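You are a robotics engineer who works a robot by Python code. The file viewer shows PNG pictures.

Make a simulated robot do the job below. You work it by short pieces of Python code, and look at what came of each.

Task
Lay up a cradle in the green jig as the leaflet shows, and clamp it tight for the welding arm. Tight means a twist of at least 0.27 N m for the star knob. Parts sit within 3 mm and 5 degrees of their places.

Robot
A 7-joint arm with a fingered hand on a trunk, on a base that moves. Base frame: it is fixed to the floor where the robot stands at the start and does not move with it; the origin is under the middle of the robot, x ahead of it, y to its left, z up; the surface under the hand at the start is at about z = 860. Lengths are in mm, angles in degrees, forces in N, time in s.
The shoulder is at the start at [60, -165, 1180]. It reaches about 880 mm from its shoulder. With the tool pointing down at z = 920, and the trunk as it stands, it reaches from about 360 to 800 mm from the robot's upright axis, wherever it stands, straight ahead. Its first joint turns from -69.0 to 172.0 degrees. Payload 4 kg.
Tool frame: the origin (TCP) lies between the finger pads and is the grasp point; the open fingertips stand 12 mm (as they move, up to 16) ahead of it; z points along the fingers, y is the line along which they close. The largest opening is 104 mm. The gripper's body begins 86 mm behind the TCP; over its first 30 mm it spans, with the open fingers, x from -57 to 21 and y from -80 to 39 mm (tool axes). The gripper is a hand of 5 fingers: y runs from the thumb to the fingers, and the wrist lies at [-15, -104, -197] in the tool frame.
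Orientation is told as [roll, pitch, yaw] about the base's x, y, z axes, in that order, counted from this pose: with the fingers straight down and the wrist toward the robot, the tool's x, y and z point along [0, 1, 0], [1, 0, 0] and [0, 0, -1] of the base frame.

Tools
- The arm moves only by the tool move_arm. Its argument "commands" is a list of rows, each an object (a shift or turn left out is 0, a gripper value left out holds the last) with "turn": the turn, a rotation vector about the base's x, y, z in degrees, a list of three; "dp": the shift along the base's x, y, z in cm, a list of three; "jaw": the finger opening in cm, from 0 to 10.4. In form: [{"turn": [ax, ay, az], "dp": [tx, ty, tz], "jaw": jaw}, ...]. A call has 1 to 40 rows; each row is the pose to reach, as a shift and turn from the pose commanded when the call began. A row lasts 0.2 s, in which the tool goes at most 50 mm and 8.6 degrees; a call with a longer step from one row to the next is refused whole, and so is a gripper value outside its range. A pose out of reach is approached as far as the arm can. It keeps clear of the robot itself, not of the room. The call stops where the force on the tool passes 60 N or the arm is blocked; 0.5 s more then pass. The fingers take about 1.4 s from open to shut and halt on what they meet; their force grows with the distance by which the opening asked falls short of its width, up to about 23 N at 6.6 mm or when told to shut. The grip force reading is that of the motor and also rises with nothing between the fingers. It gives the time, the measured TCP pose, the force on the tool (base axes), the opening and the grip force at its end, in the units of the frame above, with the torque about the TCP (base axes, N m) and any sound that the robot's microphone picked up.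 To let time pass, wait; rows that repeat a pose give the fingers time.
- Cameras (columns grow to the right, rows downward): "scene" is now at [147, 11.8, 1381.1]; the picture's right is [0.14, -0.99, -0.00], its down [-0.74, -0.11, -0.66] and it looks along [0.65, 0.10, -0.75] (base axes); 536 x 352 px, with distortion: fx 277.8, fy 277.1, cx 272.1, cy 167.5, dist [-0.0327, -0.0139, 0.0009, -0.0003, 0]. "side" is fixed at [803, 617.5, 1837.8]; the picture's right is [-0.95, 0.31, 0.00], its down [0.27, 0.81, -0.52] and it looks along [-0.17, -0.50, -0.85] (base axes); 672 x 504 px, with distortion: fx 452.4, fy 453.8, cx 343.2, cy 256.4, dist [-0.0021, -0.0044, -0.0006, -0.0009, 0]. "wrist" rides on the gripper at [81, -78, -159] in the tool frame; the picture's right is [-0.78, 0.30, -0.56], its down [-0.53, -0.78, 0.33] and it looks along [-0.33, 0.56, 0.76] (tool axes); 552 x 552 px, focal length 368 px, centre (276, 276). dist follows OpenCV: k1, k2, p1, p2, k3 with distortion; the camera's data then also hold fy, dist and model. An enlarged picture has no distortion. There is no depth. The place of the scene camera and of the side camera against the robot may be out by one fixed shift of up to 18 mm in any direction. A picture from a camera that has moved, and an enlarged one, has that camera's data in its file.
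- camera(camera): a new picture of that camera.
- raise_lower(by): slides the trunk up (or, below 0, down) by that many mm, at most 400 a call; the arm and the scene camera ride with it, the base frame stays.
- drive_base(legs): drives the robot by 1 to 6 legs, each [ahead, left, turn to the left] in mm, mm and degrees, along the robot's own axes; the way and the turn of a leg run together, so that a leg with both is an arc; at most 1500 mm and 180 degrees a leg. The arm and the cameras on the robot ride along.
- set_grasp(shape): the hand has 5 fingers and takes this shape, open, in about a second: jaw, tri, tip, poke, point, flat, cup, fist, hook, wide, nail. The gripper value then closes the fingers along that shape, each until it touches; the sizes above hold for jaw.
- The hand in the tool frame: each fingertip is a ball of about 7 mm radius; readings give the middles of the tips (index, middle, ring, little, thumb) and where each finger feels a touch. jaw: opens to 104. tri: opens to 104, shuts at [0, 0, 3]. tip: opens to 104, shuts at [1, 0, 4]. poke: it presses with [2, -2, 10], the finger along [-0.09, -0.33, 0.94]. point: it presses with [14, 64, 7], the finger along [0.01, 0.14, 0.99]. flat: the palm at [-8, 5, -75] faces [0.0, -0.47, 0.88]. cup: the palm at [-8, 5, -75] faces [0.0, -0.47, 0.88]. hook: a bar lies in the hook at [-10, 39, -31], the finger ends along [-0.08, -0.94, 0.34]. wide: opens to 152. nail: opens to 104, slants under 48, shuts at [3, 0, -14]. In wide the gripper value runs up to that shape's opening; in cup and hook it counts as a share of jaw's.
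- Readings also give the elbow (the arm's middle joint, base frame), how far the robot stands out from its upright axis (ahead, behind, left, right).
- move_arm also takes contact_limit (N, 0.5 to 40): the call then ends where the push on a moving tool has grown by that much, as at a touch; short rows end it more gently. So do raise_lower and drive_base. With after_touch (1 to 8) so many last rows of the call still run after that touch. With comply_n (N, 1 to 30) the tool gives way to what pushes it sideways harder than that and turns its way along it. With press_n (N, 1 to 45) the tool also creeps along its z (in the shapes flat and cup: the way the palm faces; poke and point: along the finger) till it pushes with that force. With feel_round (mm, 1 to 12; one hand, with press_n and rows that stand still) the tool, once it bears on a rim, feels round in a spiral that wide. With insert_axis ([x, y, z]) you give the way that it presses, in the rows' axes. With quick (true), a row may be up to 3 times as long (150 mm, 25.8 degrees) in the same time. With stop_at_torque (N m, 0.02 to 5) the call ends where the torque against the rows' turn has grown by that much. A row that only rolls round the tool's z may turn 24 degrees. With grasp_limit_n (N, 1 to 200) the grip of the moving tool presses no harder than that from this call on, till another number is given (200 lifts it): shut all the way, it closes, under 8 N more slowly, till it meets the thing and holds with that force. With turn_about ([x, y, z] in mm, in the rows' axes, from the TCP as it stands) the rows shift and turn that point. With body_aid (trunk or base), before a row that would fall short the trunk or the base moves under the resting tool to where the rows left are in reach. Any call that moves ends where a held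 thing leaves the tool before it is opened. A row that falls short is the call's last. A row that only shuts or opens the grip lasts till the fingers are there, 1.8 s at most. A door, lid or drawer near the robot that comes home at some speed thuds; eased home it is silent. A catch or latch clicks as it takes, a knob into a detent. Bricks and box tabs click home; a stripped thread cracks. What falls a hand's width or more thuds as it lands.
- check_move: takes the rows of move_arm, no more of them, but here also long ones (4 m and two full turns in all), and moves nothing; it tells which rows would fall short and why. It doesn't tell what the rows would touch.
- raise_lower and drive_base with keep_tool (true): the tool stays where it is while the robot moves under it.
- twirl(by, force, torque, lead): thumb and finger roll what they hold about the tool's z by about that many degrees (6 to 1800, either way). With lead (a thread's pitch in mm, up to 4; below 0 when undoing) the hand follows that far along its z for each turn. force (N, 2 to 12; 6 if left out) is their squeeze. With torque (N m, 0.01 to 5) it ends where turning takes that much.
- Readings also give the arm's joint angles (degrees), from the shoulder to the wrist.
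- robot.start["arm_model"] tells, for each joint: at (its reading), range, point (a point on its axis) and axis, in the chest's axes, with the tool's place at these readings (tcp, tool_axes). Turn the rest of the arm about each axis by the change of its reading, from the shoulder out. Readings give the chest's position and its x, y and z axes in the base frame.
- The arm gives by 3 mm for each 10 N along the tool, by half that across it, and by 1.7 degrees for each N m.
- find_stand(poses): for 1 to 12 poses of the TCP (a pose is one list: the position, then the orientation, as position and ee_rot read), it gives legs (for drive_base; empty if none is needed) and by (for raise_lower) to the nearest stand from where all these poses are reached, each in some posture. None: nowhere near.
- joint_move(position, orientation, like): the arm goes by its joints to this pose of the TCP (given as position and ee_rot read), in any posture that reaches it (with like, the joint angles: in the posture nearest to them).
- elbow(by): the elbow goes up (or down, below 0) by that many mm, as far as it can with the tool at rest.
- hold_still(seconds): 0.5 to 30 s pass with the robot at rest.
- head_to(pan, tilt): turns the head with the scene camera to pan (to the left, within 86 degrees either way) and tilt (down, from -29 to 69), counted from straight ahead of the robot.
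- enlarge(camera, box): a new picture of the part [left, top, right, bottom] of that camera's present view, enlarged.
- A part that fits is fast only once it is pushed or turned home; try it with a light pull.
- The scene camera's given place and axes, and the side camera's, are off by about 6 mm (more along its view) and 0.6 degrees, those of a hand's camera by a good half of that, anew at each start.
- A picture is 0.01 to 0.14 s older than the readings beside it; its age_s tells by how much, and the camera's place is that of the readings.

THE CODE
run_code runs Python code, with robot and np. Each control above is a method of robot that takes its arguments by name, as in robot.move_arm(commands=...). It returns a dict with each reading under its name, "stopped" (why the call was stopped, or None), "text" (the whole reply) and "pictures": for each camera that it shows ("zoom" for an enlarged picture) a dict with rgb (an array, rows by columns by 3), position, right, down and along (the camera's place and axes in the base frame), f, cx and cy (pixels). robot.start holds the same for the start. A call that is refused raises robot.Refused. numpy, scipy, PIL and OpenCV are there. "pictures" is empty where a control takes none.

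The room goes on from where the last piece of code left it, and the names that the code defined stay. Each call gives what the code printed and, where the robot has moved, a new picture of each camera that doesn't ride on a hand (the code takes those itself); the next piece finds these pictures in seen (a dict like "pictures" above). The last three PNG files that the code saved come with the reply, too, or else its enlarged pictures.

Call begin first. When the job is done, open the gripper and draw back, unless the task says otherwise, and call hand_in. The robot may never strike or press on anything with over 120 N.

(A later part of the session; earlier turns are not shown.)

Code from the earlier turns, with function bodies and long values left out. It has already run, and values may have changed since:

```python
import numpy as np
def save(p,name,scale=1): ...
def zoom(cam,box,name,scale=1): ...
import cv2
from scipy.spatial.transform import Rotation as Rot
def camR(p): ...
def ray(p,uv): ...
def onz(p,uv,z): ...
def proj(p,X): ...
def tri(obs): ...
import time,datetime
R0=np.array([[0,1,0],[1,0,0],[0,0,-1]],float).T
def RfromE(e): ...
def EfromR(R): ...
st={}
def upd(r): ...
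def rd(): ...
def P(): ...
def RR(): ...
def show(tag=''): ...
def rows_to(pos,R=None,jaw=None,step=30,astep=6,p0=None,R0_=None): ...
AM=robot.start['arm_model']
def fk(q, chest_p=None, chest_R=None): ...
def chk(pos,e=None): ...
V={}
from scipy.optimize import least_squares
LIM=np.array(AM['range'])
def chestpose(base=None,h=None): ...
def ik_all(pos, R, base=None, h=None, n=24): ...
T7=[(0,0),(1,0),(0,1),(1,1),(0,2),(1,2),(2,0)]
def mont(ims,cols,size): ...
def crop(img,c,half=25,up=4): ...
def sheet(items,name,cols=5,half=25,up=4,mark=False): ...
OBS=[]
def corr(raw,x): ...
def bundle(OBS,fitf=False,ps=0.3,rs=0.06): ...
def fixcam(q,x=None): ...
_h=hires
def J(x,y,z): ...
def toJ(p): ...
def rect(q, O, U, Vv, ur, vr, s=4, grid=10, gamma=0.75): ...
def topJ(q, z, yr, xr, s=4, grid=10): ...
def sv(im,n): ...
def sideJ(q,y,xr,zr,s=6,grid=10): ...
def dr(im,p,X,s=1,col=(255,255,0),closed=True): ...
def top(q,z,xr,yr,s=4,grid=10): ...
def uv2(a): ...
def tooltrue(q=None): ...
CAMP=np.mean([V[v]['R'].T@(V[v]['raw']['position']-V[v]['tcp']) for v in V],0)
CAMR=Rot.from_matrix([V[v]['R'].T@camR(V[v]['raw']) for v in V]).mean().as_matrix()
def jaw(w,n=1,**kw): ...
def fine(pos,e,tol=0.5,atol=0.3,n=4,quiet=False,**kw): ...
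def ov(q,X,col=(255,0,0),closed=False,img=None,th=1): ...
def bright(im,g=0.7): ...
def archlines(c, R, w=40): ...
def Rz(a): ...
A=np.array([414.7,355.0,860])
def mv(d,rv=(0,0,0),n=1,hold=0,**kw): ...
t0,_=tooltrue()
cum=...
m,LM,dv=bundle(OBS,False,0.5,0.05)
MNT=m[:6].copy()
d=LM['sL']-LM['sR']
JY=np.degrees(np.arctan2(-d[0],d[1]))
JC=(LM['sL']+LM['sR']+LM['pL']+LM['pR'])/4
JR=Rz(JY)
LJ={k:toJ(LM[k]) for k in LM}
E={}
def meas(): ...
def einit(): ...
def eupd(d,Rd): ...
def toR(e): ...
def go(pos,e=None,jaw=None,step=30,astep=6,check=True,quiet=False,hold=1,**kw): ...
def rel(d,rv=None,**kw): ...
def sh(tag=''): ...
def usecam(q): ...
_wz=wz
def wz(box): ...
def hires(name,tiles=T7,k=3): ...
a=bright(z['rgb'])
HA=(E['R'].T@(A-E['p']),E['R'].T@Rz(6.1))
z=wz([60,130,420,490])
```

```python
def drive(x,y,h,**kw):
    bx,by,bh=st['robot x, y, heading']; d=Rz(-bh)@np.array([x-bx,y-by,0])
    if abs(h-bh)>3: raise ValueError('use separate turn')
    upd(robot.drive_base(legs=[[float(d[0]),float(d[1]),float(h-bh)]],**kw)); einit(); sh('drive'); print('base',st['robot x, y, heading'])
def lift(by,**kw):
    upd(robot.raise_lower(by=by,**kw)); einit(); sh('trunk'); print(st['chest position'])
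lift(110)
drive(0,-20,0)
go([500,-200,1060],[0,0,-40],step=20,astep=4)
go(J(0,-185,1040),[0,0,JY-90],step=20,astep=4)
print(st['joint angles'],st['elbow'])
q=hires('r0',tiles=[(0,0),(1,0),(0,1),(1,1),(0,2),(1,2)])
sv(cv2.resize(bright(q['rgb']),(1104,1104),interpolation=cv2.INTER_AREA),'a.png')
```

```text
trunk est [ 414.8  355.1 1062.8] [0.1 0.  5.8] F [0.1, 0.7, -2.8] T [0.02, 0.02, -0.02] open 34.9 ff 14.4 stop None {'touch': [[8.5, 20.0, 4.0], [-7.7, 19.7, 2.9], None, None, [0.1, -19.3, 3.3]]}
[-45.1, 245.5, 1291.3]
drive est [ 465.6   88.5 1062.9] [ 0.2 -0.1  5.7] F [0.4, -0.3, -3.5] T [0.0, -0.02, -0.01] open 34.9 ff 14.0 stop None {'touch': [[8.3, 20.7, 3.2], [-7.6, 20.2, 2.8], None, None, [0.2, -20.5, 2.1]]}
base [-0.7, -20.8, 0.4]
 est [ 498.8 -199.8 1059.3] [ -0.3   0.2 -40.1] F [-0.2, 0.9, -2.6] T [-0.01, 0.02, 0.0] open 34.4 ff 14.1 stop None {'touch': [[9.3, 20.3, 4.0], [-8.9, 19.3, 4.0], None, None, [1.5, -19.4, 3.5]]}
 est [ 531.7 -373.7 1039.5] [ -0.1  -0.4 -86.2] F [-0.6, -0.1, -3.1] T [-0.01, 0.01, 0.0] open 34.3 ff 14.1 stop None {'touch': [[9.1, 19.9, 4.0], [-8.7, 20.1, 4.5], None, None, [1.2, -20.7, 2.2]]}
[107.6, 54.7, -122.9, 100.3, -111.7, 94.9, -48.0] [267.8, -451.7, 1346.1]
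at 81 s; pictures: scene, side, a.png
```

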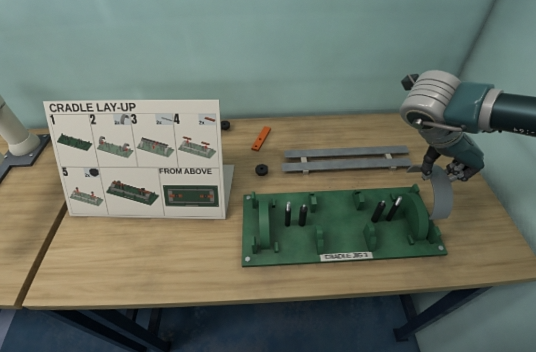

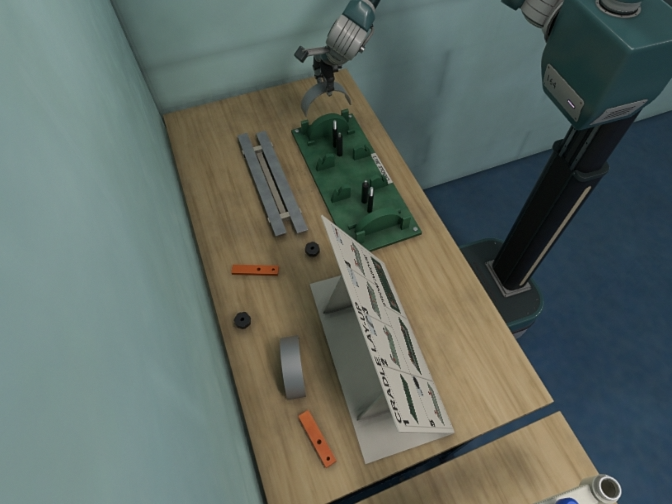

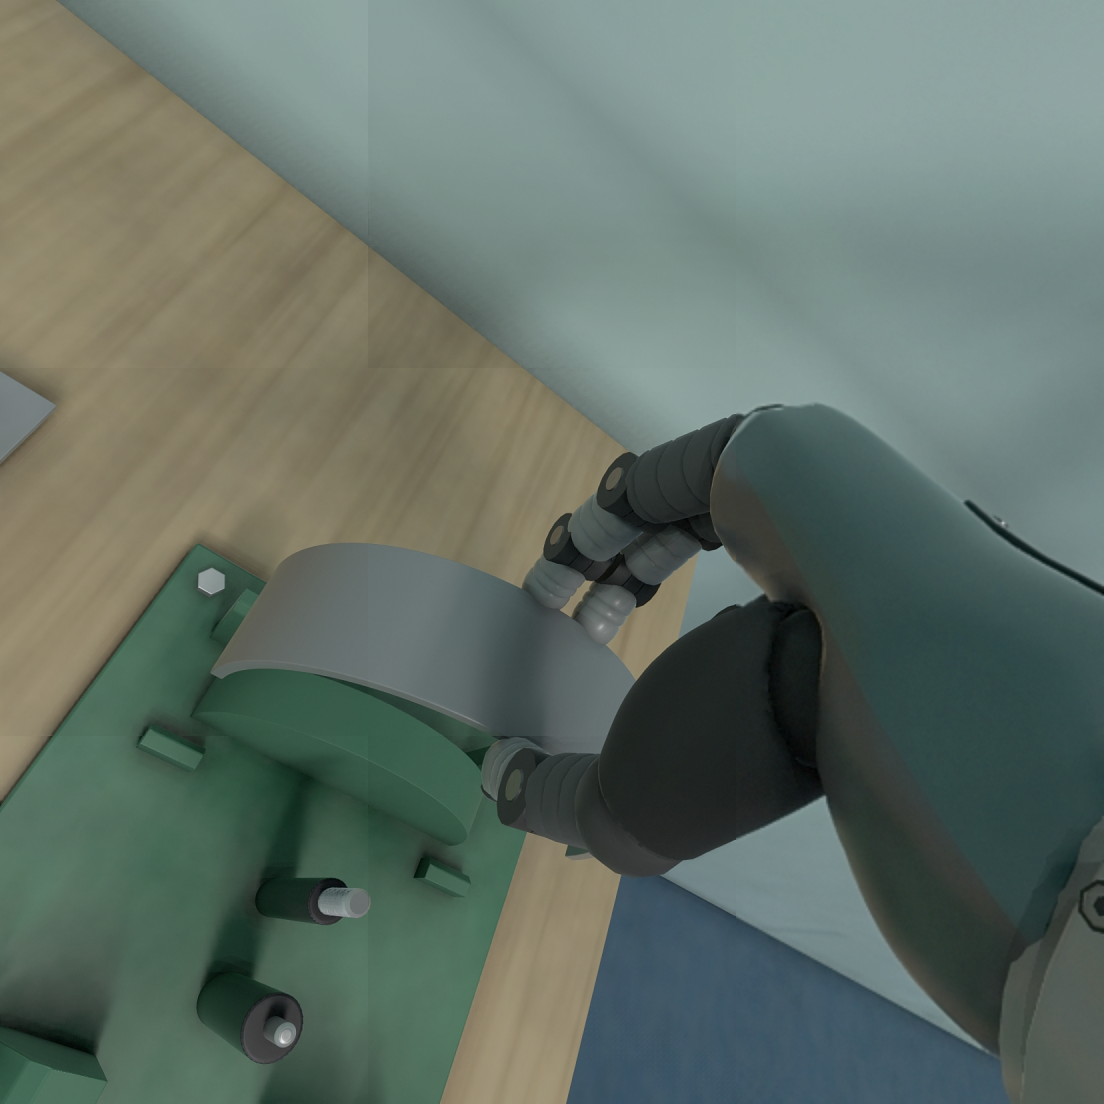

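```python
from scipy.ndimage import map_coordinates, gaussian_filter
def seg(a,b,ds=1.0,trim=0.0):
    a=np.asarray(a,float); b=np.asarray(b,float); L=np.linalg.norm(b-a); t=(b-a)/L
    s=np.linspace(trim,L-trim,max(2,int(L/ds))); return np.hstack([a+s[:,None]*t,np.tile(t,(len(s),1))])
def arc(c,u,v,r,a0=0,a1=360,ds=1.0):
    n=max(8,int(r*np.radians(abs(a1-a0))/ds)); t=np.radians(np.linspace(a0,a1,n,endpoint=(abs(a1-a0)<360)))[:,None]
    u=np.asarray(u,float); v=np.asarray(v,float)
    return np.hstack([np.asarray(c,float)+r*(np.cos(t)*u+np.sin(t)*v),-np.sin(t)*u+np.cos(t)*v])
def poly(pts,ds=1.0,trim=0.5): return np.vstack([seg(pts[i],pts[(i+1)%len(pts)],ds,trim) for i in range(len(pts))])
def pj(q,X):
    c=(X-q['position'])@camR(q); return np.c_[q['f']*c[:,0]/c[:,2]+q['cx'],q.get('fy',q['f'])*c[:,1]/c[:,2]+q['cy']],c[:,2]
def edgefit(views,T,R,sp=(3,3,1),sr=(0.2,0.2,0.5),ranges=(3,2,1.2,0.8,0.6),pivot=None,verbose=True,thr=2.0,axes=None):
    # views: list of (q, model Nx6[,7th col polarity]); pose X=T+R@x ; priors in 'axes' (default: object's) frame
    T0=np.asarray(T,float); R0_=np.asarray(R,float); x=np.zeros(6); Ax=R0_ if axes is None else axes
    pv=np.zeros(3) if pivot is None else np.asarray(pivot,float); Pw=T0+R0_@pv
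    def pose(x):
        Rn=Rot.from_rotvec(Ax@np.radians(x[3:])).as_matrix()@R0_; return Pw+Ax@x[:3]-Rn@pv,Rn
    G=[gaussian_filter(np.sqrt(q['rgb'].astype(np.float32)/255)*255,(0.8,0.8,0)) for q,_ in views]
    sig=np.r_[sp,sr].astype(float)
    for rg in ranges:
        Tn,Rn=pose(x); M=[]
        for (q,mod),g in zip(views,G):
            X=Tn+mod[:,:3]@Rn.T; uv,zc=pj(q,X); u2,_=pj(q,X+0.1*mod[:,3:6]@Rn.T)
            t=u2-uv; t/=np.linalg.norm(t,axis=1)[:,None]+1e-9; nr=np.c_[-t[:,1],t[:,0]]
            ppm=q['f']/zc; s=np.linspace(-1,1,41)[None,:]*rg*ppm[:,None]
            pts=uv[:,None,:]+s[...,None]*nr[:,None,:]
            def smp(o): return np.stack([map_coordinates(g[...,c],[pts[...,1]+o*nr[:,1:2],pts[...,0]+o*nr[:,0:1]],order=1,mode='nearest') for c in range(3)],-1)
            df=smp(0.7)-smp(-0.7); gr=np.linalg.norm(df,axis=-1)/1.4
            sc=gr*np.exp(-0.5*(np.linspace(-1,1,41)/0.9)**2)
            k=sc.argmax(1); i=np.arange(len(k)); H,W=g.shape[:2]
            ok=(k>0)&(k<40)&(gr[i,k]>thr)&(uv[:,0]>3)&(uv[:,1]>3)&(uv[:,0]<W-3)&(uv[:,1]<H-3)
            M.append((q,mod[ok,:3],pts[i,k][ok],nr[ok],ppm[ok]))
        def f(x):
            Tn,Rn=pose(x); r=[]
            for q,mp,tg,nr,ppm in M:
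                uv,_=pj(q,Tn+mp@Rn.T); e=np.sum((uv-tg)*nr,1)/ppm; c=max(0.15,rg/5)
                r.append(np.sign(e)*np.sqrt(np.log1p((e/c)**2))*c/0.3)
            return np.r_[np.concatenate(r),x/sig]
        s_=least_squares(f,x); x=s_.x
    Tn,Rn=pose(x); es=[]
    for q,mp,tg,nr,ppm in M:
        uv,_=pj(q,Tn+mp@Rn.T); es.append(np.sum((uv-tg)*nr,1)/ppm)
    es=np.concatenate(es)
    if verbose: print('fit dx',np.round(x,2).tolist(),'n',len(es),'/',sum(len(m_) for _,m_ in views),'med|e|',round(float(np.median(np.abs(es))),3),'sd',np.round(np.sqrt(np.diag(np.linalg.inv(s_.jac.T@s_.jac))),2).tolist())
    return Tn,Rn
def dots(img,q,mod,T,R,col=(255,0,0),r=1):
    uv,_=pj(q,T+mod[:,:3]@R.T)
    for u in uv: cv2.circle(img,(int(round(u[0]*16)),int(round(u[1]*16))),int(r*16),col,-1,cv2.LINE_AA,4)
ex,ey,ez=np.eye(3)
JM={}
for nm,sx,sy in [('bNR',-1,-1),('bFR',1,-1),('bNL',-1,1),('bFL',1,1)]:
    JM[nm]=poly([[sx*86.3+6*np.cos(a),sy*226.5+6*np.sin(a),874.9] for a in np.radians(np.arange(0,360,60))],0.7)
for s,sy in (('L',1),('R',-1)):
    JM['s'+s]=arc([0,sy*128.1,966.1],ex,ey,3.2,ds=0.6); JM['P'+s]=arc([0,sy*92,940],ex,ey,9,ds=1)
    JM['fi'+s]=arc([0,sy*174,871.7],ex,ez,63,5,175,2); JM['fo'+s]=arc([0,sy*196,871.7],ex,ez,63,5,175,2)
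JM['lab']=np.vstack([seg([-99.2,-60.1,871.6],[-99.2,60.1,871.6],3,1),seg([-99.2,-60.1,871.6],[-85,-60.1,871.6],0.7,1),seg([-99.2,60.1,871.6],[-85,60.1,871.6],0.7,1),seg([-83.2,-50,871.6],[-83.2,50,871.6],3)])
def jm(*n): return np.vstack([JM[k] for k in n])
# heights and radii of post tops from the calibration views
for zz in (938,940,942):
    print(zz); edgefit([(V[v],arc([0,-92,zz],ex,ey,9,ds=0.5)) for v in ('v3','v4','v5','v6')],JC,JR,sp=(1,1,3),sr=(.01,.01,.01),ranges=(1.5,1,0.6))
edgefit([(V[v],JM['fiR']) for v in ('v1','v2','v5','v6')],JC,JR,sp=(1,1,1),sr=(.01,.01,.01),ranges=(1.5,1,0.6),thr=1)
edgefit([(V[v],JM['lab']) for v in ('v0','v2','v4','v6')],JC,JR,sp=(1,1,1),sr=(.01,.01,.01),ranges=(1.5,1,0.6))
q=V['r0']; mod=jm('bFR','sR','PR','fiR')
Tj,Rj=edgefit([(q,mod)],JC,JR,pivot=[0,-150,920],thr=1)
AM_=np.vstack([arc([20,0,0],ey,ez,68,35,85,1.5),arc([20,0,0],ey,ez,68,103,115,1.5),arc([-20,0,0],ey,ez,68,1,80,1.5),arc([-20,0,0],ey,ez,64,1,60,1.5),seg([-20,64,0],[-20,68,0],0.5)])
Ta,Ra=edgefit([(q,AM_)],E['p']+E['R']@HA[0],E['R']@HA[1],sp=(0.5,2,1),sr=(2,3,1.5),pivot=[0,0,66],thr=1)
im=bright(q['rgb']); dots(im,q,mod,Tj,Rj,(255,255,0)); dots(im,q,AM_,Ta,Ra)
sv(im[750:1656,150:1050],'a.png')
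print('arch in jig',(Ta-Tj)@Rj,Rot.from_matrix(Rj.T@Ra).as_euler('xyz',degrees=True))
```

```text
938
fit dx [-0.02, -0.05, 1.34, 0.0, 0.0, -0.0] n 449 / 452 med|e| 0.133 sd [0.17, 0.17, 0.14, 0.01, 0.01, 0.01]
940
fit dx [-0.02, -0.06, -0.63, 0.0, 0.0, -0.0] n 450 / 452 med|e| 0.133 sd [0.17, 0.17, 0.14, 0.01, 0.01, 0.01]
942
fit dx [-0.02, -0.06, -2.63, 0.0, 0.0, -0.0] n 451 / 452 med|e| 0.129 sd [0.17, 0.17, 0.14, 0.01, 0.01, 0.01]
fit dx [0.09, -0.2, -0.03, -0.0, 0.0, 0.0] n 316 / 372 med|e| 0.06 sd [0.16, 0.18, 0.1, 0.01, 0.01, 0.01]
fit dx [0.04, -0.06, -0.26, -0.0, 0.0, 0.0] n 452 / 452 med|e| 0.059 sd [0.15, 0.15, 0.1, 0.01, 0.01, 0.01]
fit dx [0.95, -0.79, 0.18, 0.16, 0.06, 0.03] n 228 / 230 med|e| 0.063 sd [0.07, 0.05, 0.19, 0.07, 0.07, 0.04]
fit dx [0.19, 1.3, -0.55, -0.14, 0.66, -0.81] n 161 / 161 med|e| 0.074 sd [0.33, 0.75, 0.55, 0.76, 0.27, 0.28]
arch in jig [   3.4 -185.1  970.9] [ -0.2   0.1 -90.3]
at 81 s; pictures: a.png
```

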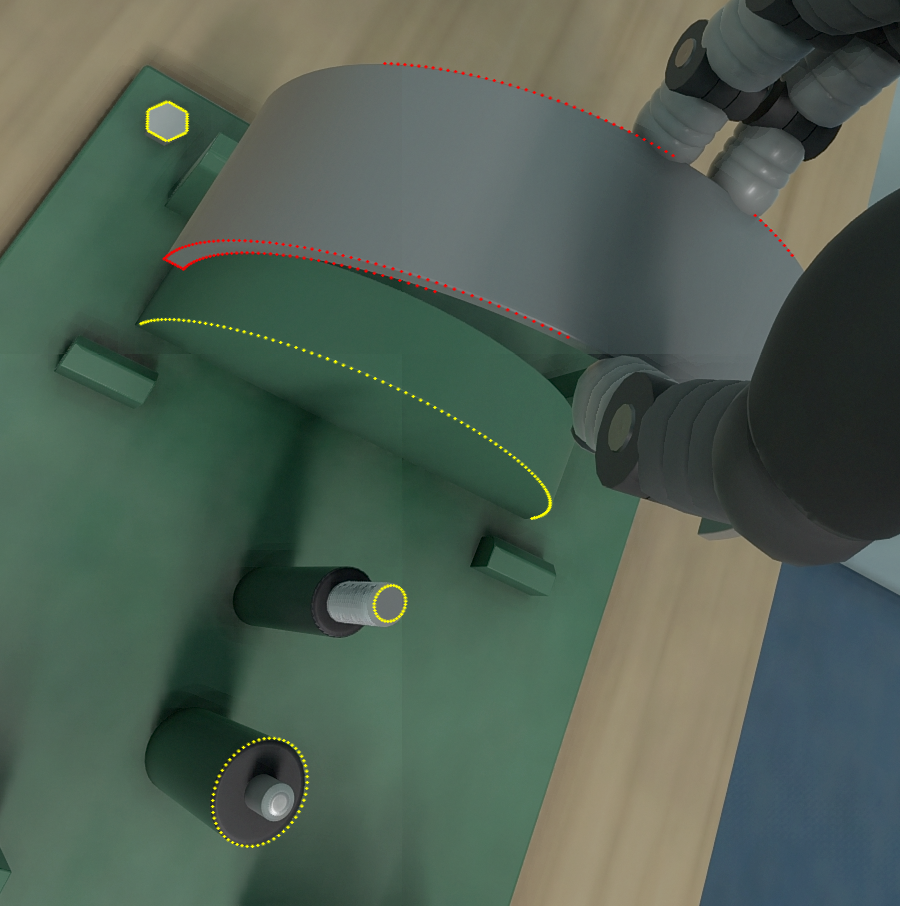

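```python
for s,sy in (('L',1),('R',-1)): JM['P'+s]=arc([0,sy*92,939.4],ex,ey,9,ds=1)
q=V['r0']
# picture of the tool's plane x=0 and x=9 : u = tool y, v = -tool z
a=rect(q,q['tcp']+q['R']@[0,0,0],q['R'][:,1],-q['R'][:,2],(-90,60),(-20,100),4,gamma=0.5)
b=rect(q,q['tcp']+q['R']@[9,0,0],q['R'][:,1],-q['R'][:,2],(-90,60),(-20,100),4,gamma=0.5)
sv(np.hstack([a,b]),'a.png')
robot.head_to(pan=-42,tilt=42)
p=robot.camera(camera='scene')['pictures']['scene']; c=proj(p,E['p']+[0,0,20])[0]
z=robot.enlarge(camera='scene',box=[int(c[0]-75),int(c[1]-50),int(c[0]+75),int(c[1]+50)])['pictures']['zoom']
sv(rect(z,E['p'],-E['R'][:,1]*-1,-E['R'][:,2],(-90,60),(-80,100),4,gamma=0.5),'b.png')
print(z['position'])
```

```text
[ 130.3  -92.1 1503. ]
at 82 s; pictures: scene, side, a.png, b.png
```

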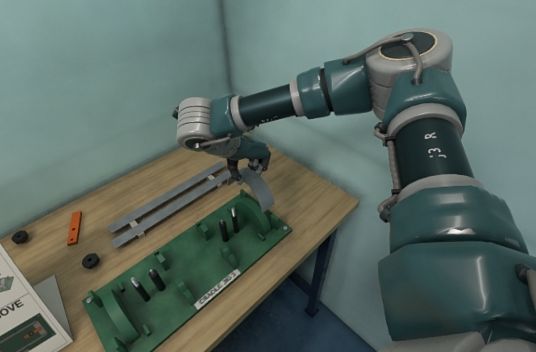

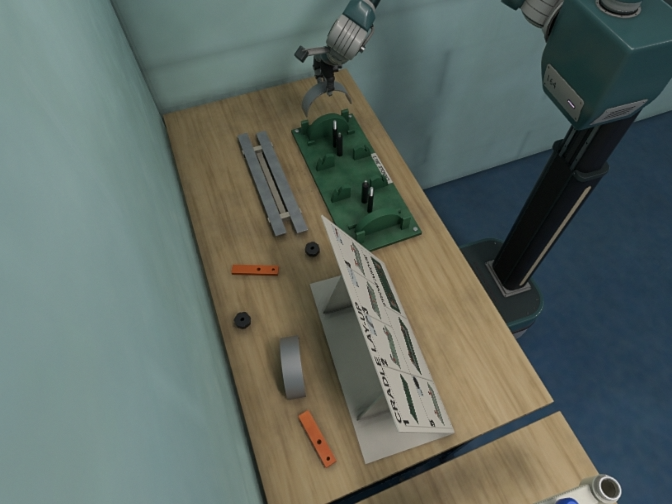

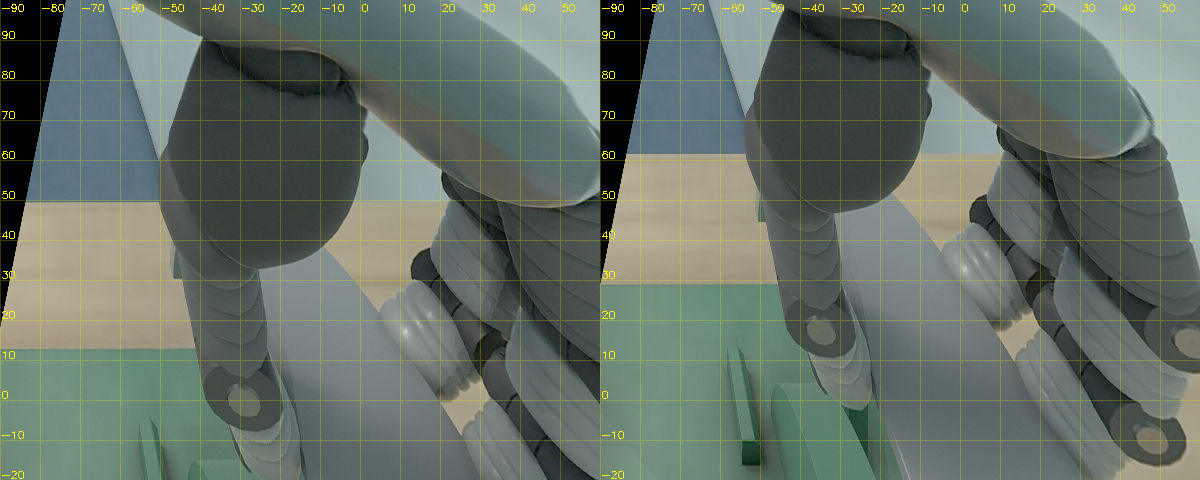

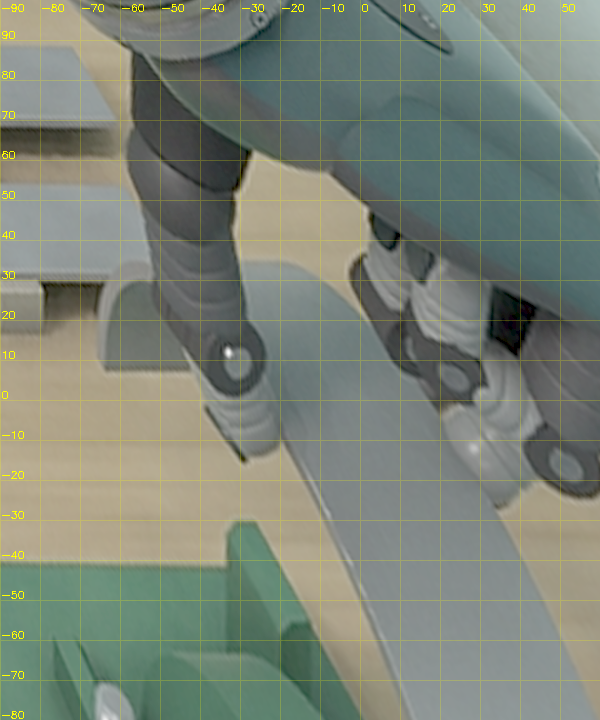

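```python
def setjig(T,R):
    global JC,JR,JY
    JC=np.array(T); JR=np.array(R); JY=np.degrees(np.arctan2(JR[1,0],JR[0,0]))
def held(T,R,q): return (q['R'].T@(T-q['tcp']),q['R'].T@R)
def now(H): return E['p']+E['R']@H[0],E['R']@H[1]
def place(H,T,R,**kw):
    Rt=R@H[1].T; return go(T-Rt@H[0],Rt,**kw)
setjig(Tj,Rj); HA=held(Ta,Ra,q)
place(HA,J(0,-185,922),JR@Rz(-90),step=10)
def archcheck(name,side,jn,tiles=[(0,1),(1,1),(0,2),(1,2)],sr=(2,3,1.5)):
    global HA
    q=hires(name,tiles=tiles); mod=jm(*jn)
    Tj,Rj=edgefit([(q,mod)],JC,JR,pivot=[0,150*side,920],thr=1,sr=(.1,.1,.3)); setjig(Tj,Rj)
    Ta,Ra=edgefit([(q,AM_)],*now(HA),sp=(0.5,2,1),sr=sr,pivot=[0,0,66],thr=1); HA=held(Ta,Ra,q)
    im=bright(q['rgb']); dots(im,q,mod,Tj,Rj,(255,255,0)); dots(im,q,AM_,Ta,Ra)
    sv(im[700:1656,100:1050],'a.png')
    print('arch in jig',(Ta-Tj)@Rj,Rot.from_matrix(Rj.T@Ra).as_euler('xyz',degrees=True))
archcheck('r1',-1,['bFR','sR','PR','fiR'])
```

```text
est [ 524.9 -370.4  992.2] [  0.5  -0.3 -86.3] F [0.1, 0.7, -3.6] T [0.01, -0.04, -0.03] open 34.9 ff 13.9 stop None {'touch': [[8.8, 19.1, 4.1], [-9.0, 20.4, 3.6], None, None, [1.2, -20.8, 2.5]]}
fit dx [-1.77, 1.15, 1.43, 0.05, 0.02, -0.14] n 214 / 230 med|e| 0.116 sd [0.07, 0.05, 0.18, 0.06, 0.06, 0.05]
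fit dx [0.1, 0.24, -0.62, -1.71, -0.65, 0.41] n 161 / 161 med|e| 0.069 sd [0.32, 0.76, 0.55, 0.74, 0.26, 0.27]
arch in jig [  -2.3 -183.5  921.6] [ -1.4  -0.5 -89.8]
at 84 s; pictures: scene, side, a.png
```

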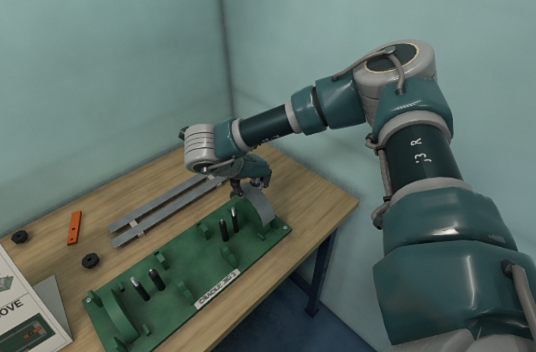

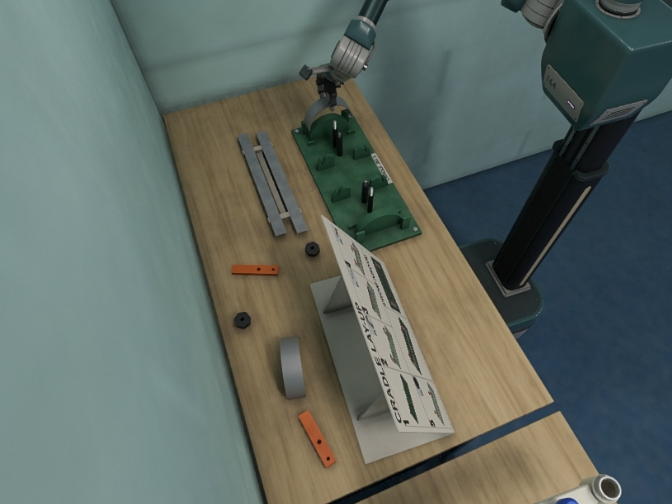

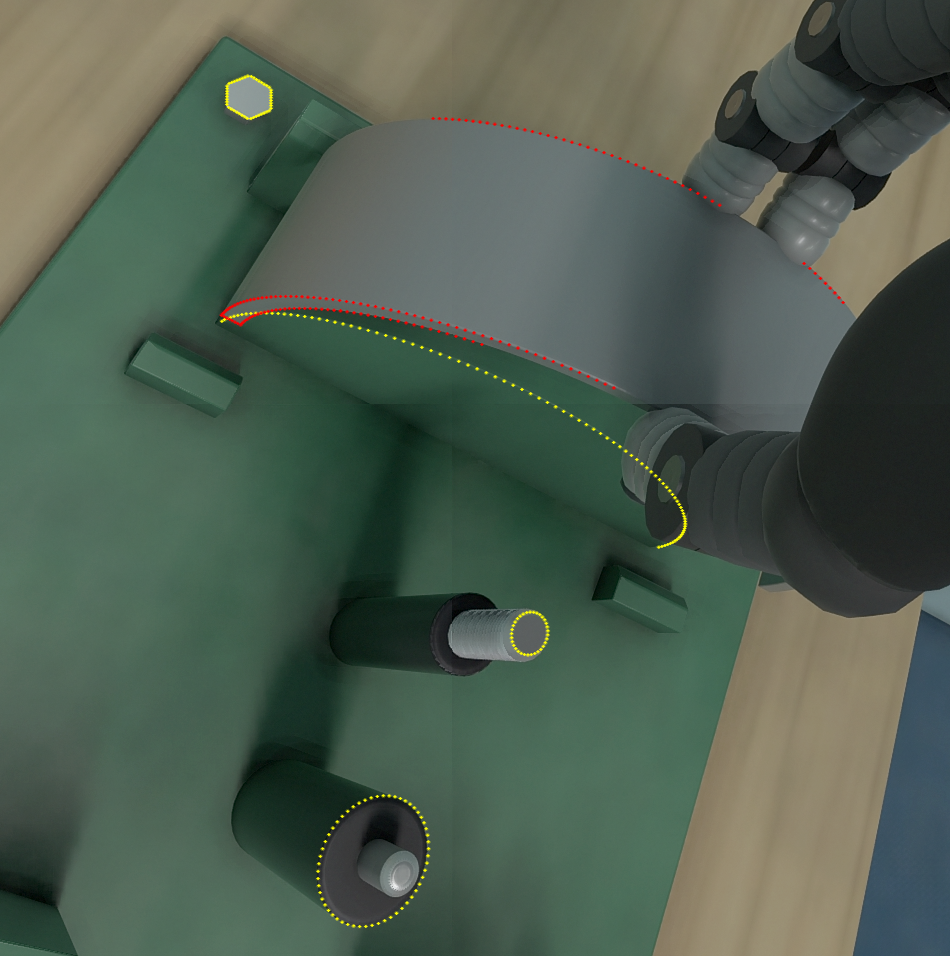

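```python
place(HA,J(0,-185,921),JR@Rz(-90),step=10,hold=2)
place(HA,J(0,-185,893),JR@Rz(-90),step=5,contact_limit=4)
archcheck('r2',-1,['bFR','sR','PR'],sr=(1,1.5,1))
```

```text
est [ 526.5 -372.9  990.5] [  1.7   0.2 -86.4] F [0.8, 0.5, -3.5] T [0.0, 0.05, 0.01] open 34.9 ff 13.7 stop None {'mean force': [-0.24, 0.16, -2.75], 'touch': [[8.8, 20.0, 4.0], [-9.3, 20.1, 2.4], None, None, [1.1, -20.4, 2.8]]}
 est [ 525.9 -372.6  963.7] [  2.    0.2 -86.4] F [-0.8, 1.0, -3.0] T [-0.03, -0.03, 0.03] open 34.9 ff 14.2 stop None {'touch': [[9.0, 20.3, 3.9], [-9.1, 20.1, 1.8], None, None, [1.3, -19.9, 2.7]]}
fit dx [-0.09, 0.14, -1.94, 0.05, -0.0, -0.1] n 120 / 137 med|e| 0.062 sd [0.09, 0.08, 0.29, 0.08, 0.09, 0.06]
fit dx [0.21, 0.48, -0.35, -0.23, -0.21, 0.14] n 161 / 161 med|e| 0.061 sd [0.3, 0.63, 0.52, 0.61, 0.23, 0.26]
arch in jig [   0.7 -185.9  894.7] [ -0.1  -0.3 -89.7]
at 87 s; pictures: scene, side, a.png
```

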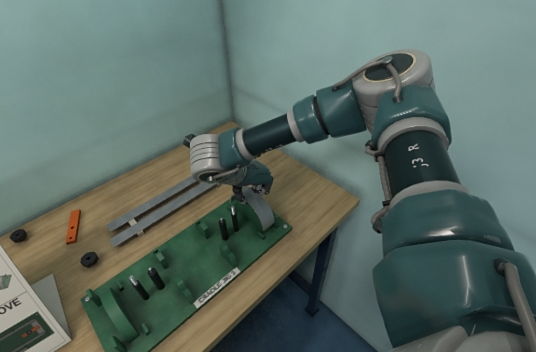

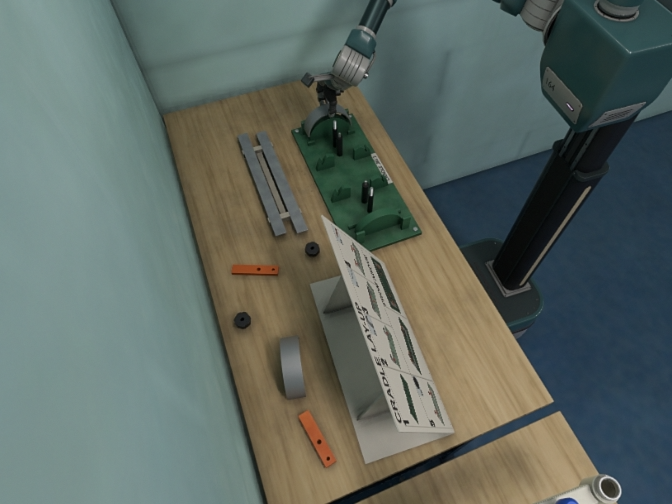

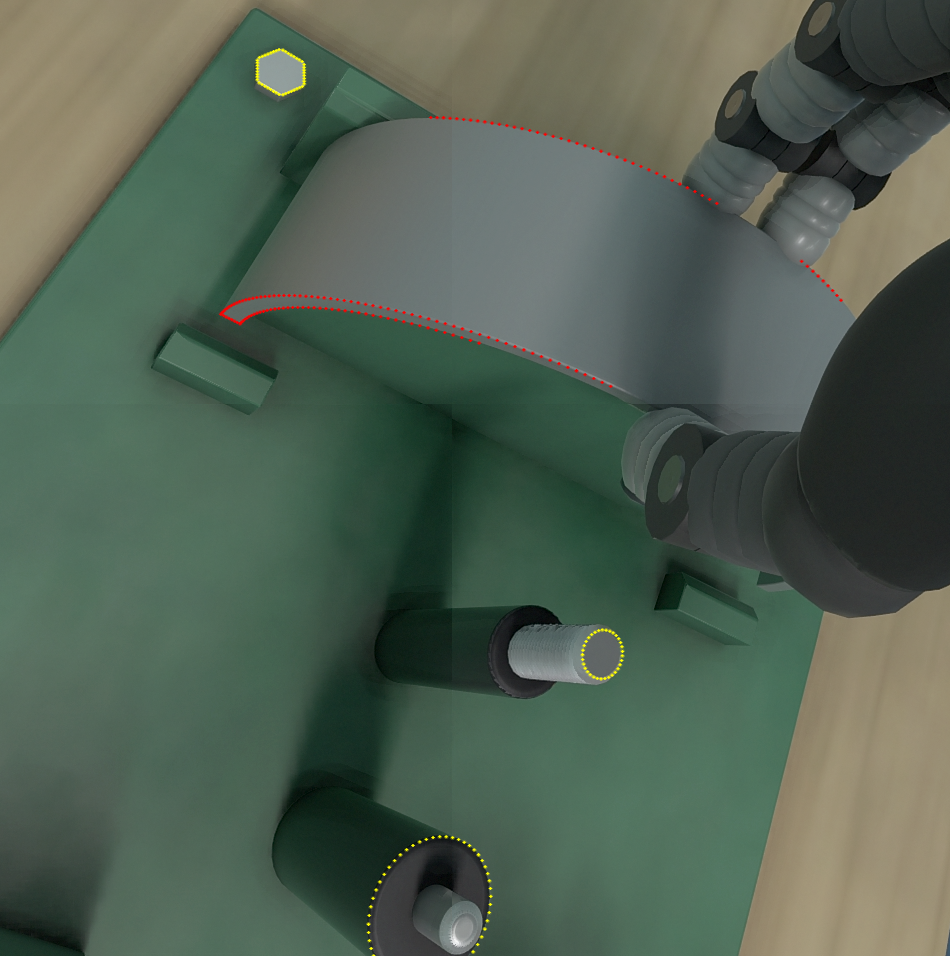

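```python
place(HA,J(0.2,-185.2,878),JR@Rz(-90),step=3,contact_limit=4)
if not st['stopped']: place(HA,J(0.2,-185.2,869.5),JR@Rz(-90),step=1,contact_limit=3.5)
rd(); sh()
archcheck('r3',-1,['bFR','sR'],sr=(1,1.5,1))
```

```text
est [ 524.9 -372.1  947.1] [  2.    0.3 -86.8] F [0.3, 0.2, -2.7] T [0.01, 0.01, 0.03] open 34.9 ff 14.2 stop None {'touch': [[9.0, 19.9, 4.5], [-9.1, 20.1, 2.5], None, None, [0.7, -20.5, 3.0]]}
 est [ 525.9 -372.5  940.8] [  2.    0.2 -86.9] F [1.2, -0.1, -1.3] T [-0.01, 0.03, 0.04] open 34.9 ff 14.7 stop stopped in row 10: the force on the tool changed by as much as was asked; the commanded pose now lies on the row's line, as far along as the tool got {'touch': [[9.3, 19.3, 4.2], [-9.3, 19.5, 2.2], None, None, [1.2, -20.1, 2.5]], 'stopped in row 10': "the force on the tool changed by as much as was asked; the commanded pose now lies on the row's line, as far along as the tool got"}
 est [ 525.9 -372.5  940.8] [  2.    0.2 -86.9] F [0.9, 0.1, -1.4] T [-0.01, -0.04, 0.0] open 34.9 ff 14.0 stop None {'mean force': [1.88, -0.49, -1.42], 'touch': [[8.4, 21.1, 3.7], [-8.8, 19.2, 2.9], None, None, [0.8, -20.1, 2.9]]}
fit dx [0.57, -0.44, 1.58, -0.05, -0.05, -0.01] n 81 / 81 med|e| 0.061 sd [0.15, 0.18, 0.37, 0.09, 0.1, 0.11]
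fit dx [-0.75, 1.29, 0.58, -0.25, -2.13, 1.59] n 138 / 161 med|e| 0.169 sd [0.3, 0.75, 0.55, 0.73, 0.26, 0.3]
arch in jig [   1.3 -187.1  870.9] [ -0.4  -2.3 -88.5]
at 91 s; pictures: scene, side, a.png
```

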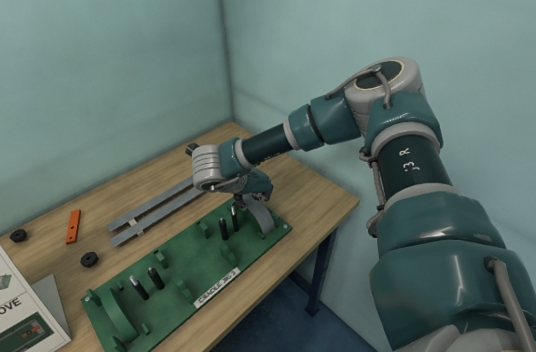

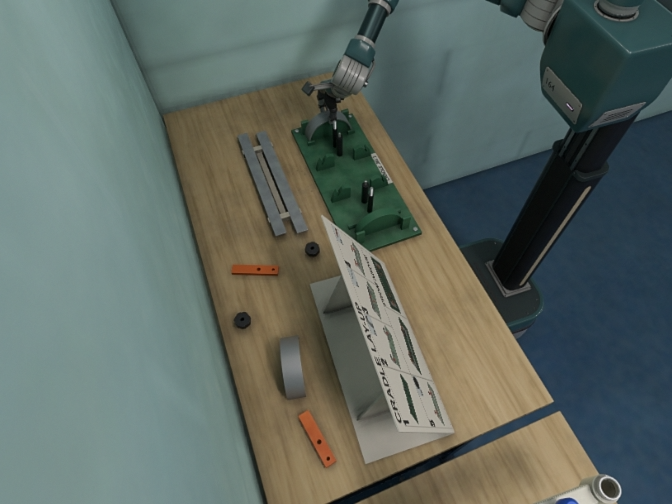

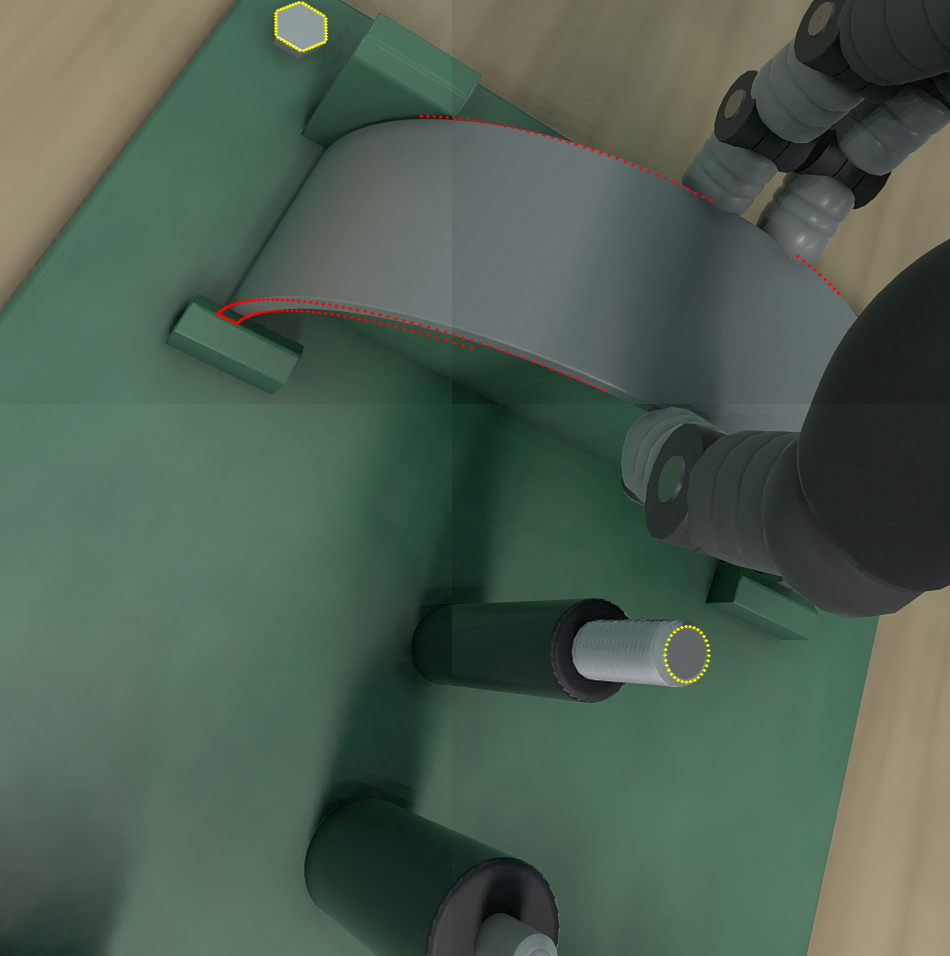

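```python
rel([0,0,-0.8],hold=2)
jaw(40,2); sh(); jaw(46,2); sh()
rel([0,0,45],step=6,contact_limit=5)
rel([0,0,50],jaw=70)
q=hires('r4',tiles=[(0,1),(1,1),(0,2),(1,2)]); mod=jm('bFR','sR','PR')
Tj,Rj=edgefit([(q,mod)],JC,JR,pivot=[0,-150,920],thr=1,sr=(.1,.1,.3)); setjig(Tj,Rj)
AM2=np.vstack([arc([20,0,0],ey,ez,68,35,130,1.5),arc([-20,0,0],ey,ez,68,15,150,1.5)])
Ta,Ra=edgefit([(q,AM2)],J(0,-185,871.7),JR@Rz(-90),sp=(1,1,1),sr=(.1,1,1),pivot=[0,0,0],thr=1,ranges=(1.5,1,0.6))
im=bright(q['rgb']); dots(im,q,mod,Tj,Rj,(255,255,0)); dots(im,q,AM2,Ta,Ra)
sv(im[700:1656,100:1050],'a.png')
print('arch in jig',(Ta-Tj)@Rj,Rot.from_matrix(Rj.T@Ra).as_euler('xyz',degrees=True))
```

```text
est [ 526.1 -372.6  940.2] [  2.    0.2 -86.9] F [-0.1, 0.7, 1.2] T [0.03, 0.02, 0.05] open 34.9 ff 13.5 stop None {'mean force': [0.7, 0.14, 0.96], 'touch': [[8.1, 19.8, 3.1], [-8.4, 20.2, 3.0], None, None, [1.4, -20.2, 3.6]]}
 est [ 526.1 -372.6  940.2] [  2.    0.2 -86.9] F [0.2, -0.7, 0.0] T [-0.03, 0.01, 0.01] open 39.5 ff 0.1 stop None {'mean force': [0.37, -0.24, 0.78]}
 est [ 526.1 -372.6  940.2] [  2.    0.2 -86.9] F [-0.9, -0.6, -0.5] T [-0.03, 0.03, 0.01] open 45.5 ff 0.1 stop None {'mean force': [0.0, -0.19, 0.03]}
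 est [ 526.2 -372.8  984.6] [  2.    0.2 -86.9] F [-0.5, -0.4, -0.6] T [0.01, 0.02, 0.01] open 45.9 ff 0.1 stop None 
 est [ 526.  -373.4 1034. ] [  2.    0.2 -86.8] F [0.2, 0.6, -0.4] T [0.02, 0.0, -0.03] open 69.4 ff 0.0 stop None 
fit dx [0.53, -0.04, -0.59, 0.07, -0.06, 0.06] n 136 / 137 med|e| 0.078 sd [0.07, 0.06, 0.29, 0.08, 0.09, 0.05]
fit dx [0.37, -0.09, -0.76, 0.0, -0.42, 0.19] n 177 / 181 med|e| 0.03 sd [0.31, 0.28, 0.4, 0.1, 0.19, 0.12]
arch in jig [  -0.1 -185.4  870.9] [ -0.   -0.4 -89.8]
at 97 s; pictures: scene, side, a.png
```

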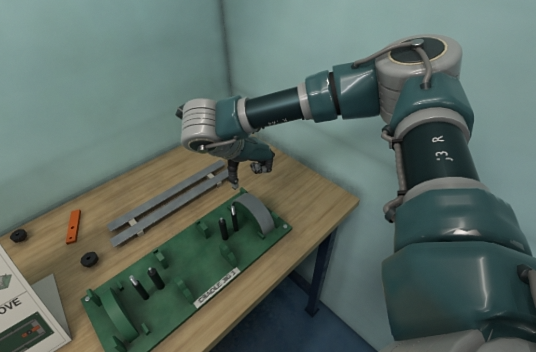

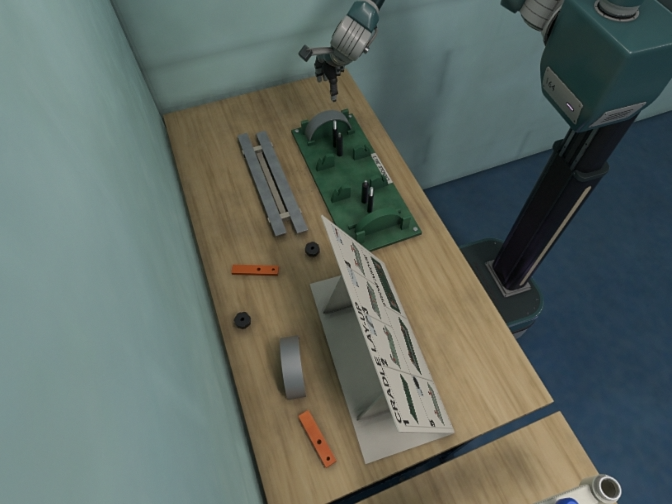

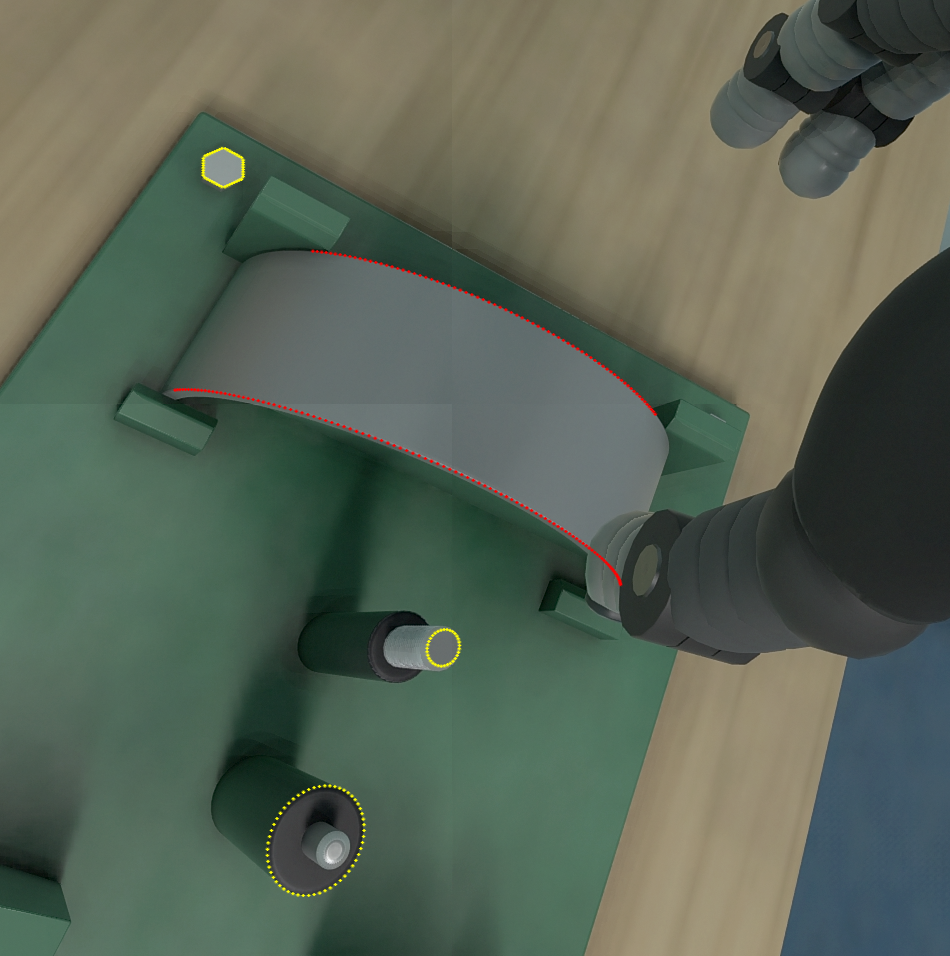

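```python
AX=np.array(AM['axis'],float); AX/=np.linalg.norm(AX,axis=1)[:,None]; PT=np.array(AM['point'],float); Q0=np.array(AM['at'],float)
KK=[np.array([[0,-a[2],a[1]],[a[2],0,-a[0]],[-a[1],a[0],0]]) for a in AX]; KK2=[k@k for k in KK]
TCP0=np.array(AM['tcp'],float); TA0=np.array(AM['tool_axes'],float).T; U_,_,Vt_=np.linalg.svd(TA0); TA0=U_@Vt_
def fkf(q,cp,cR):
    R=cR.copy(); t=cp.copy(); pts=np.zeros((7,3)); axs=np.zeros((7,3)); th=np.radians(np.asarray(q)-Q0)
    for i in range(7):
        pts[i]=R@PT[i]+t; axs[i]=R@AX[i]
        Ri=np.eye(3)+np.sin(th[i])*KK[i]+(1-np.cos(th[i]))*KK2[i]
        t=R@(PT[i]-Ri@PT[i])+t; R=R@Ri
    return pts,R@TCP0+t,R@TA0,axs
TRI=np.array([[531,860],[680,1134],[686,1134],[724,860]],float)
def d_leaf(X):
    p=X[:,[0,2]]; ds=[]; ins=np.ones(len(p),bool)
    for i in range(4):
        a,b=TRI[i],TRI[(i+1)%4]; e=b-a; t=np.clip((p-a)@e/(e@e),0,1); ds.append(np.linalg.norm(p-a-t[:,None]*e,axis=1))
        ins&=(e[0]*(p[:,1]-a[1])-e[1]*(p[:,0]-a[0]))<0
    d2=np.min(ds,0)*np.where(ins,-1,1); dy=np.maximum(97-X[:,1],X[:,1]-522)
    return np.where((d2<0)&(dy<0),np.maximum(d2,dy),np.hypot(np.maximum(d2,0),np.maximum(dy,0)))
WN=Rz(3.4)[:,0]; WD=WN@np.array([517.7,-187.7,0])+440
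RN=-Rz(3.4)[:,1]; RD=RN@np.array([391.8,-691,0])-5
def d_wall(X): return np.minimum(WD-X@WN,RD-X@RN)
def hand_spheres(w=50):
    h=w/2+7; S=[]
    for x in (9,-9): S+=[[x,h,3,8],[x,h+14,-12,9],[x,h*0.6+42,-35,10],[x,30,-72,14]]
    S+=[[-30,35,-45,14],[-45,25,-50,12],[0,-h,3,8],[0,-h-9,-18,10],[0,-h*0.6-28,-52,13],[0,-45,-85,22],[-3,5,-88,24],[-32,5,-88,24],[-3,-25,-105,28],[-28,-25,-105,28],[-15,-50,-127,38],[-15,-72,-155,42],[86,-86,-170,27],[45,-80,-165,14]]
    return np.array(S,float)
def body(pts,t,R,w=50):
    H=hand_spheres(w); X=[t+H[:,:3]@R.T]; r=[H[:,3]]; nm=['hand%d'%i for i in range(len(H))]; nm[-2]='cam'
    for a,b,rr,n,k in [(1,3,60,6,'upper'),(3,5,48,12,'fore')]:
        X.append(pts[a]+np.linspace(0,1,n)[:,None]*(pts[b]-pts[a])); r.append(np.full(n,rr)); nm+=[k]*n
    X.append(pts[[3,5]]); r.append([70,55]); nm+=['elbow','wrist']
    return np.vstack(X),np.concatenate(r),nm
def clr(pts,t,R,w=50):
    X,r,nm=body(pts,t,R,w); a=d_leaf(X)-r; b=d_wall(X)-r
    return (round(a.min()),nm[a.argmin()]),(round(b.min()),nm[b.argmin()])
def clrnow():
    pts,t,R,_=fkf(st['joint angles'],np.array(st['chest position'],float),np.array(st['chest axes'],float).T)
    return clr(pts,t,R,st['opening'])
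def ik(pos,R,cp,cR,q0,it=40):
    q=np.array(q0,float)
    for i in range(it):
        pts,t,Rt,axs=fkf(q,cp,cR); e=np.r_[pos-t,Rot.from_matrix(R@Rt.T).as_rotvec()*200]
        if np.linalg.norm(e)<0.3: return q
        Jm=np.vstack([np.cross(axs,t-pts).T,axs.T*200])
        dq=np.degrees(Jm.T@np.linalg.solve(Jm@Jm.T+100*np.eye(6),e)); dq*=min(1,25/np.abs(dq).max())
        q=np.clip(q+dq,LIM[:,0],LIM[:,1])
    return None
def sols(pos,R,base,h,n=30,seed=0,flip=False):
    cp,cR=chestpose(base,h); rng=np.random.default_rng(seed); out=[]
    for i in range(n):
        q0=np.array([rng.uniform(30,160),rng.uniform(0,90),rng.uniform(-140,0),90,rng.uniform(-140,0),rng.uniform(40,100),rng.uniform(-150,50)])
        if flip: q0[4]+=180; q0[5]*=-1; q0[6]=rng.uniform(-100,150)
        q=ik(np.asarray(pos,float),R,cp,cR,np.clip(q0,LIM[:,0],LIM[:,1]))
        if q is not None: out.append((q,)+fkf(q,cp,cR)[:3])
    return out
def best(pos,R,base,h,w=50,n=20,top=1,**k):
    S=sols(pos,R,base,h,n,**k); L=[]
    for q,pts,t,Rt in S:
        c=clr(pts,t,Rt,w); mg=np.min(np.minimum(q-LIM[:,0],LIM[:,1]-q)); L.append((min(c[0][0],80)+min(mg,10)*2,c,np.round(q),np.round(pts[3])))
    L.sort(key=lambda a:-a[0]); return [l[1:] for l in L[:top]]
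def toolR(yaw,pitch=0,roll=0):  # pitch>0: wrist goes towards the fingers' side ; roll>0: wrist goes towards tool -x
    return Rz(yaw)@Rot.from_euler('y',pitch,degrees=True).as_matrix()@Rot.from_euler('x',roll,degrees=True).as_matrix()@R0
t=time.time()
for tilt in (12,18,24):
  for base in [(250,190,0),(320,190,0),(250,150,30)]:
    print('archB',tilt,base,best([809,284,928],toolR(-9,tilt),base,1410))
print(time.time()-t)
```

```text
archB 12 (250, 190, 0) [(((6, 'wrist'), (44, 'hand2')), array([  79.,   -0., -125.,   68., -119.,   53.,  -81.]), array([ 642.,   43., 1333.]))]
archB 12 (320, 190, 0) [(((6, 'wrist'), (44, 'hand2')), array([  67.,    9., -108.,   84., -139.,   70.,  -79.]), array([ 690.,   -9., 1271.]))]
archB 12 (250, 150, 30) [(((6, 'wrist'), (44, 'hand2')), array([  67.,   38., -103.,   86., -136.,   67.,  -74.]), array([ 703.,    0., 1295.]))]
archB 18 (250, 190, 0) [(((29, 'wrist'), (42, 'hand2')), array([  83.,   -4., -134.,   63., -100.,   45.,  -89.]), array([ 645.,   66., 1357.]))]
archB 18 (320, 190, 0) [(((29, 'wrist'), (42, 'hand2')), array([  69.,    9., -109.,   80., -129.,   67.,  -83.]), array([ 696.,   -6., 1284.]))]
archB 18 (250, 150, 30) [(((29, 'wrist'), (42, 'hand2')), array([  68.,   38., -104.,   83., -126.,   63.,  -80.]), array([ 706.,    2., 1303.]))]
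archB 24 (250, 190, 0) [(((48, 'fore'), (41, 'hand2')), array([  83.,   -6., -137.,   57.,   96.,  -44.,   78.]), array([ 644.,   77., 1358.]))]
archB 24 (320, 190, 0) [(((52, 'wrist'), (41, 'hand2')), array([  79.,    4., -123.,   76., -110.,   55.,  -85.]), array([ 713.,   21., 1334.]))]
archB 24 (250, 150, 30) [(((52, 'wrist'), (41, 'hand2')), array([  70.,   37., -105.,   79., -117.,   61.,  -87.]), array([ 708.,    6., 1309.]))]
2.0213623046875
at 97 s; pictures: none, as the robot has not moved
```

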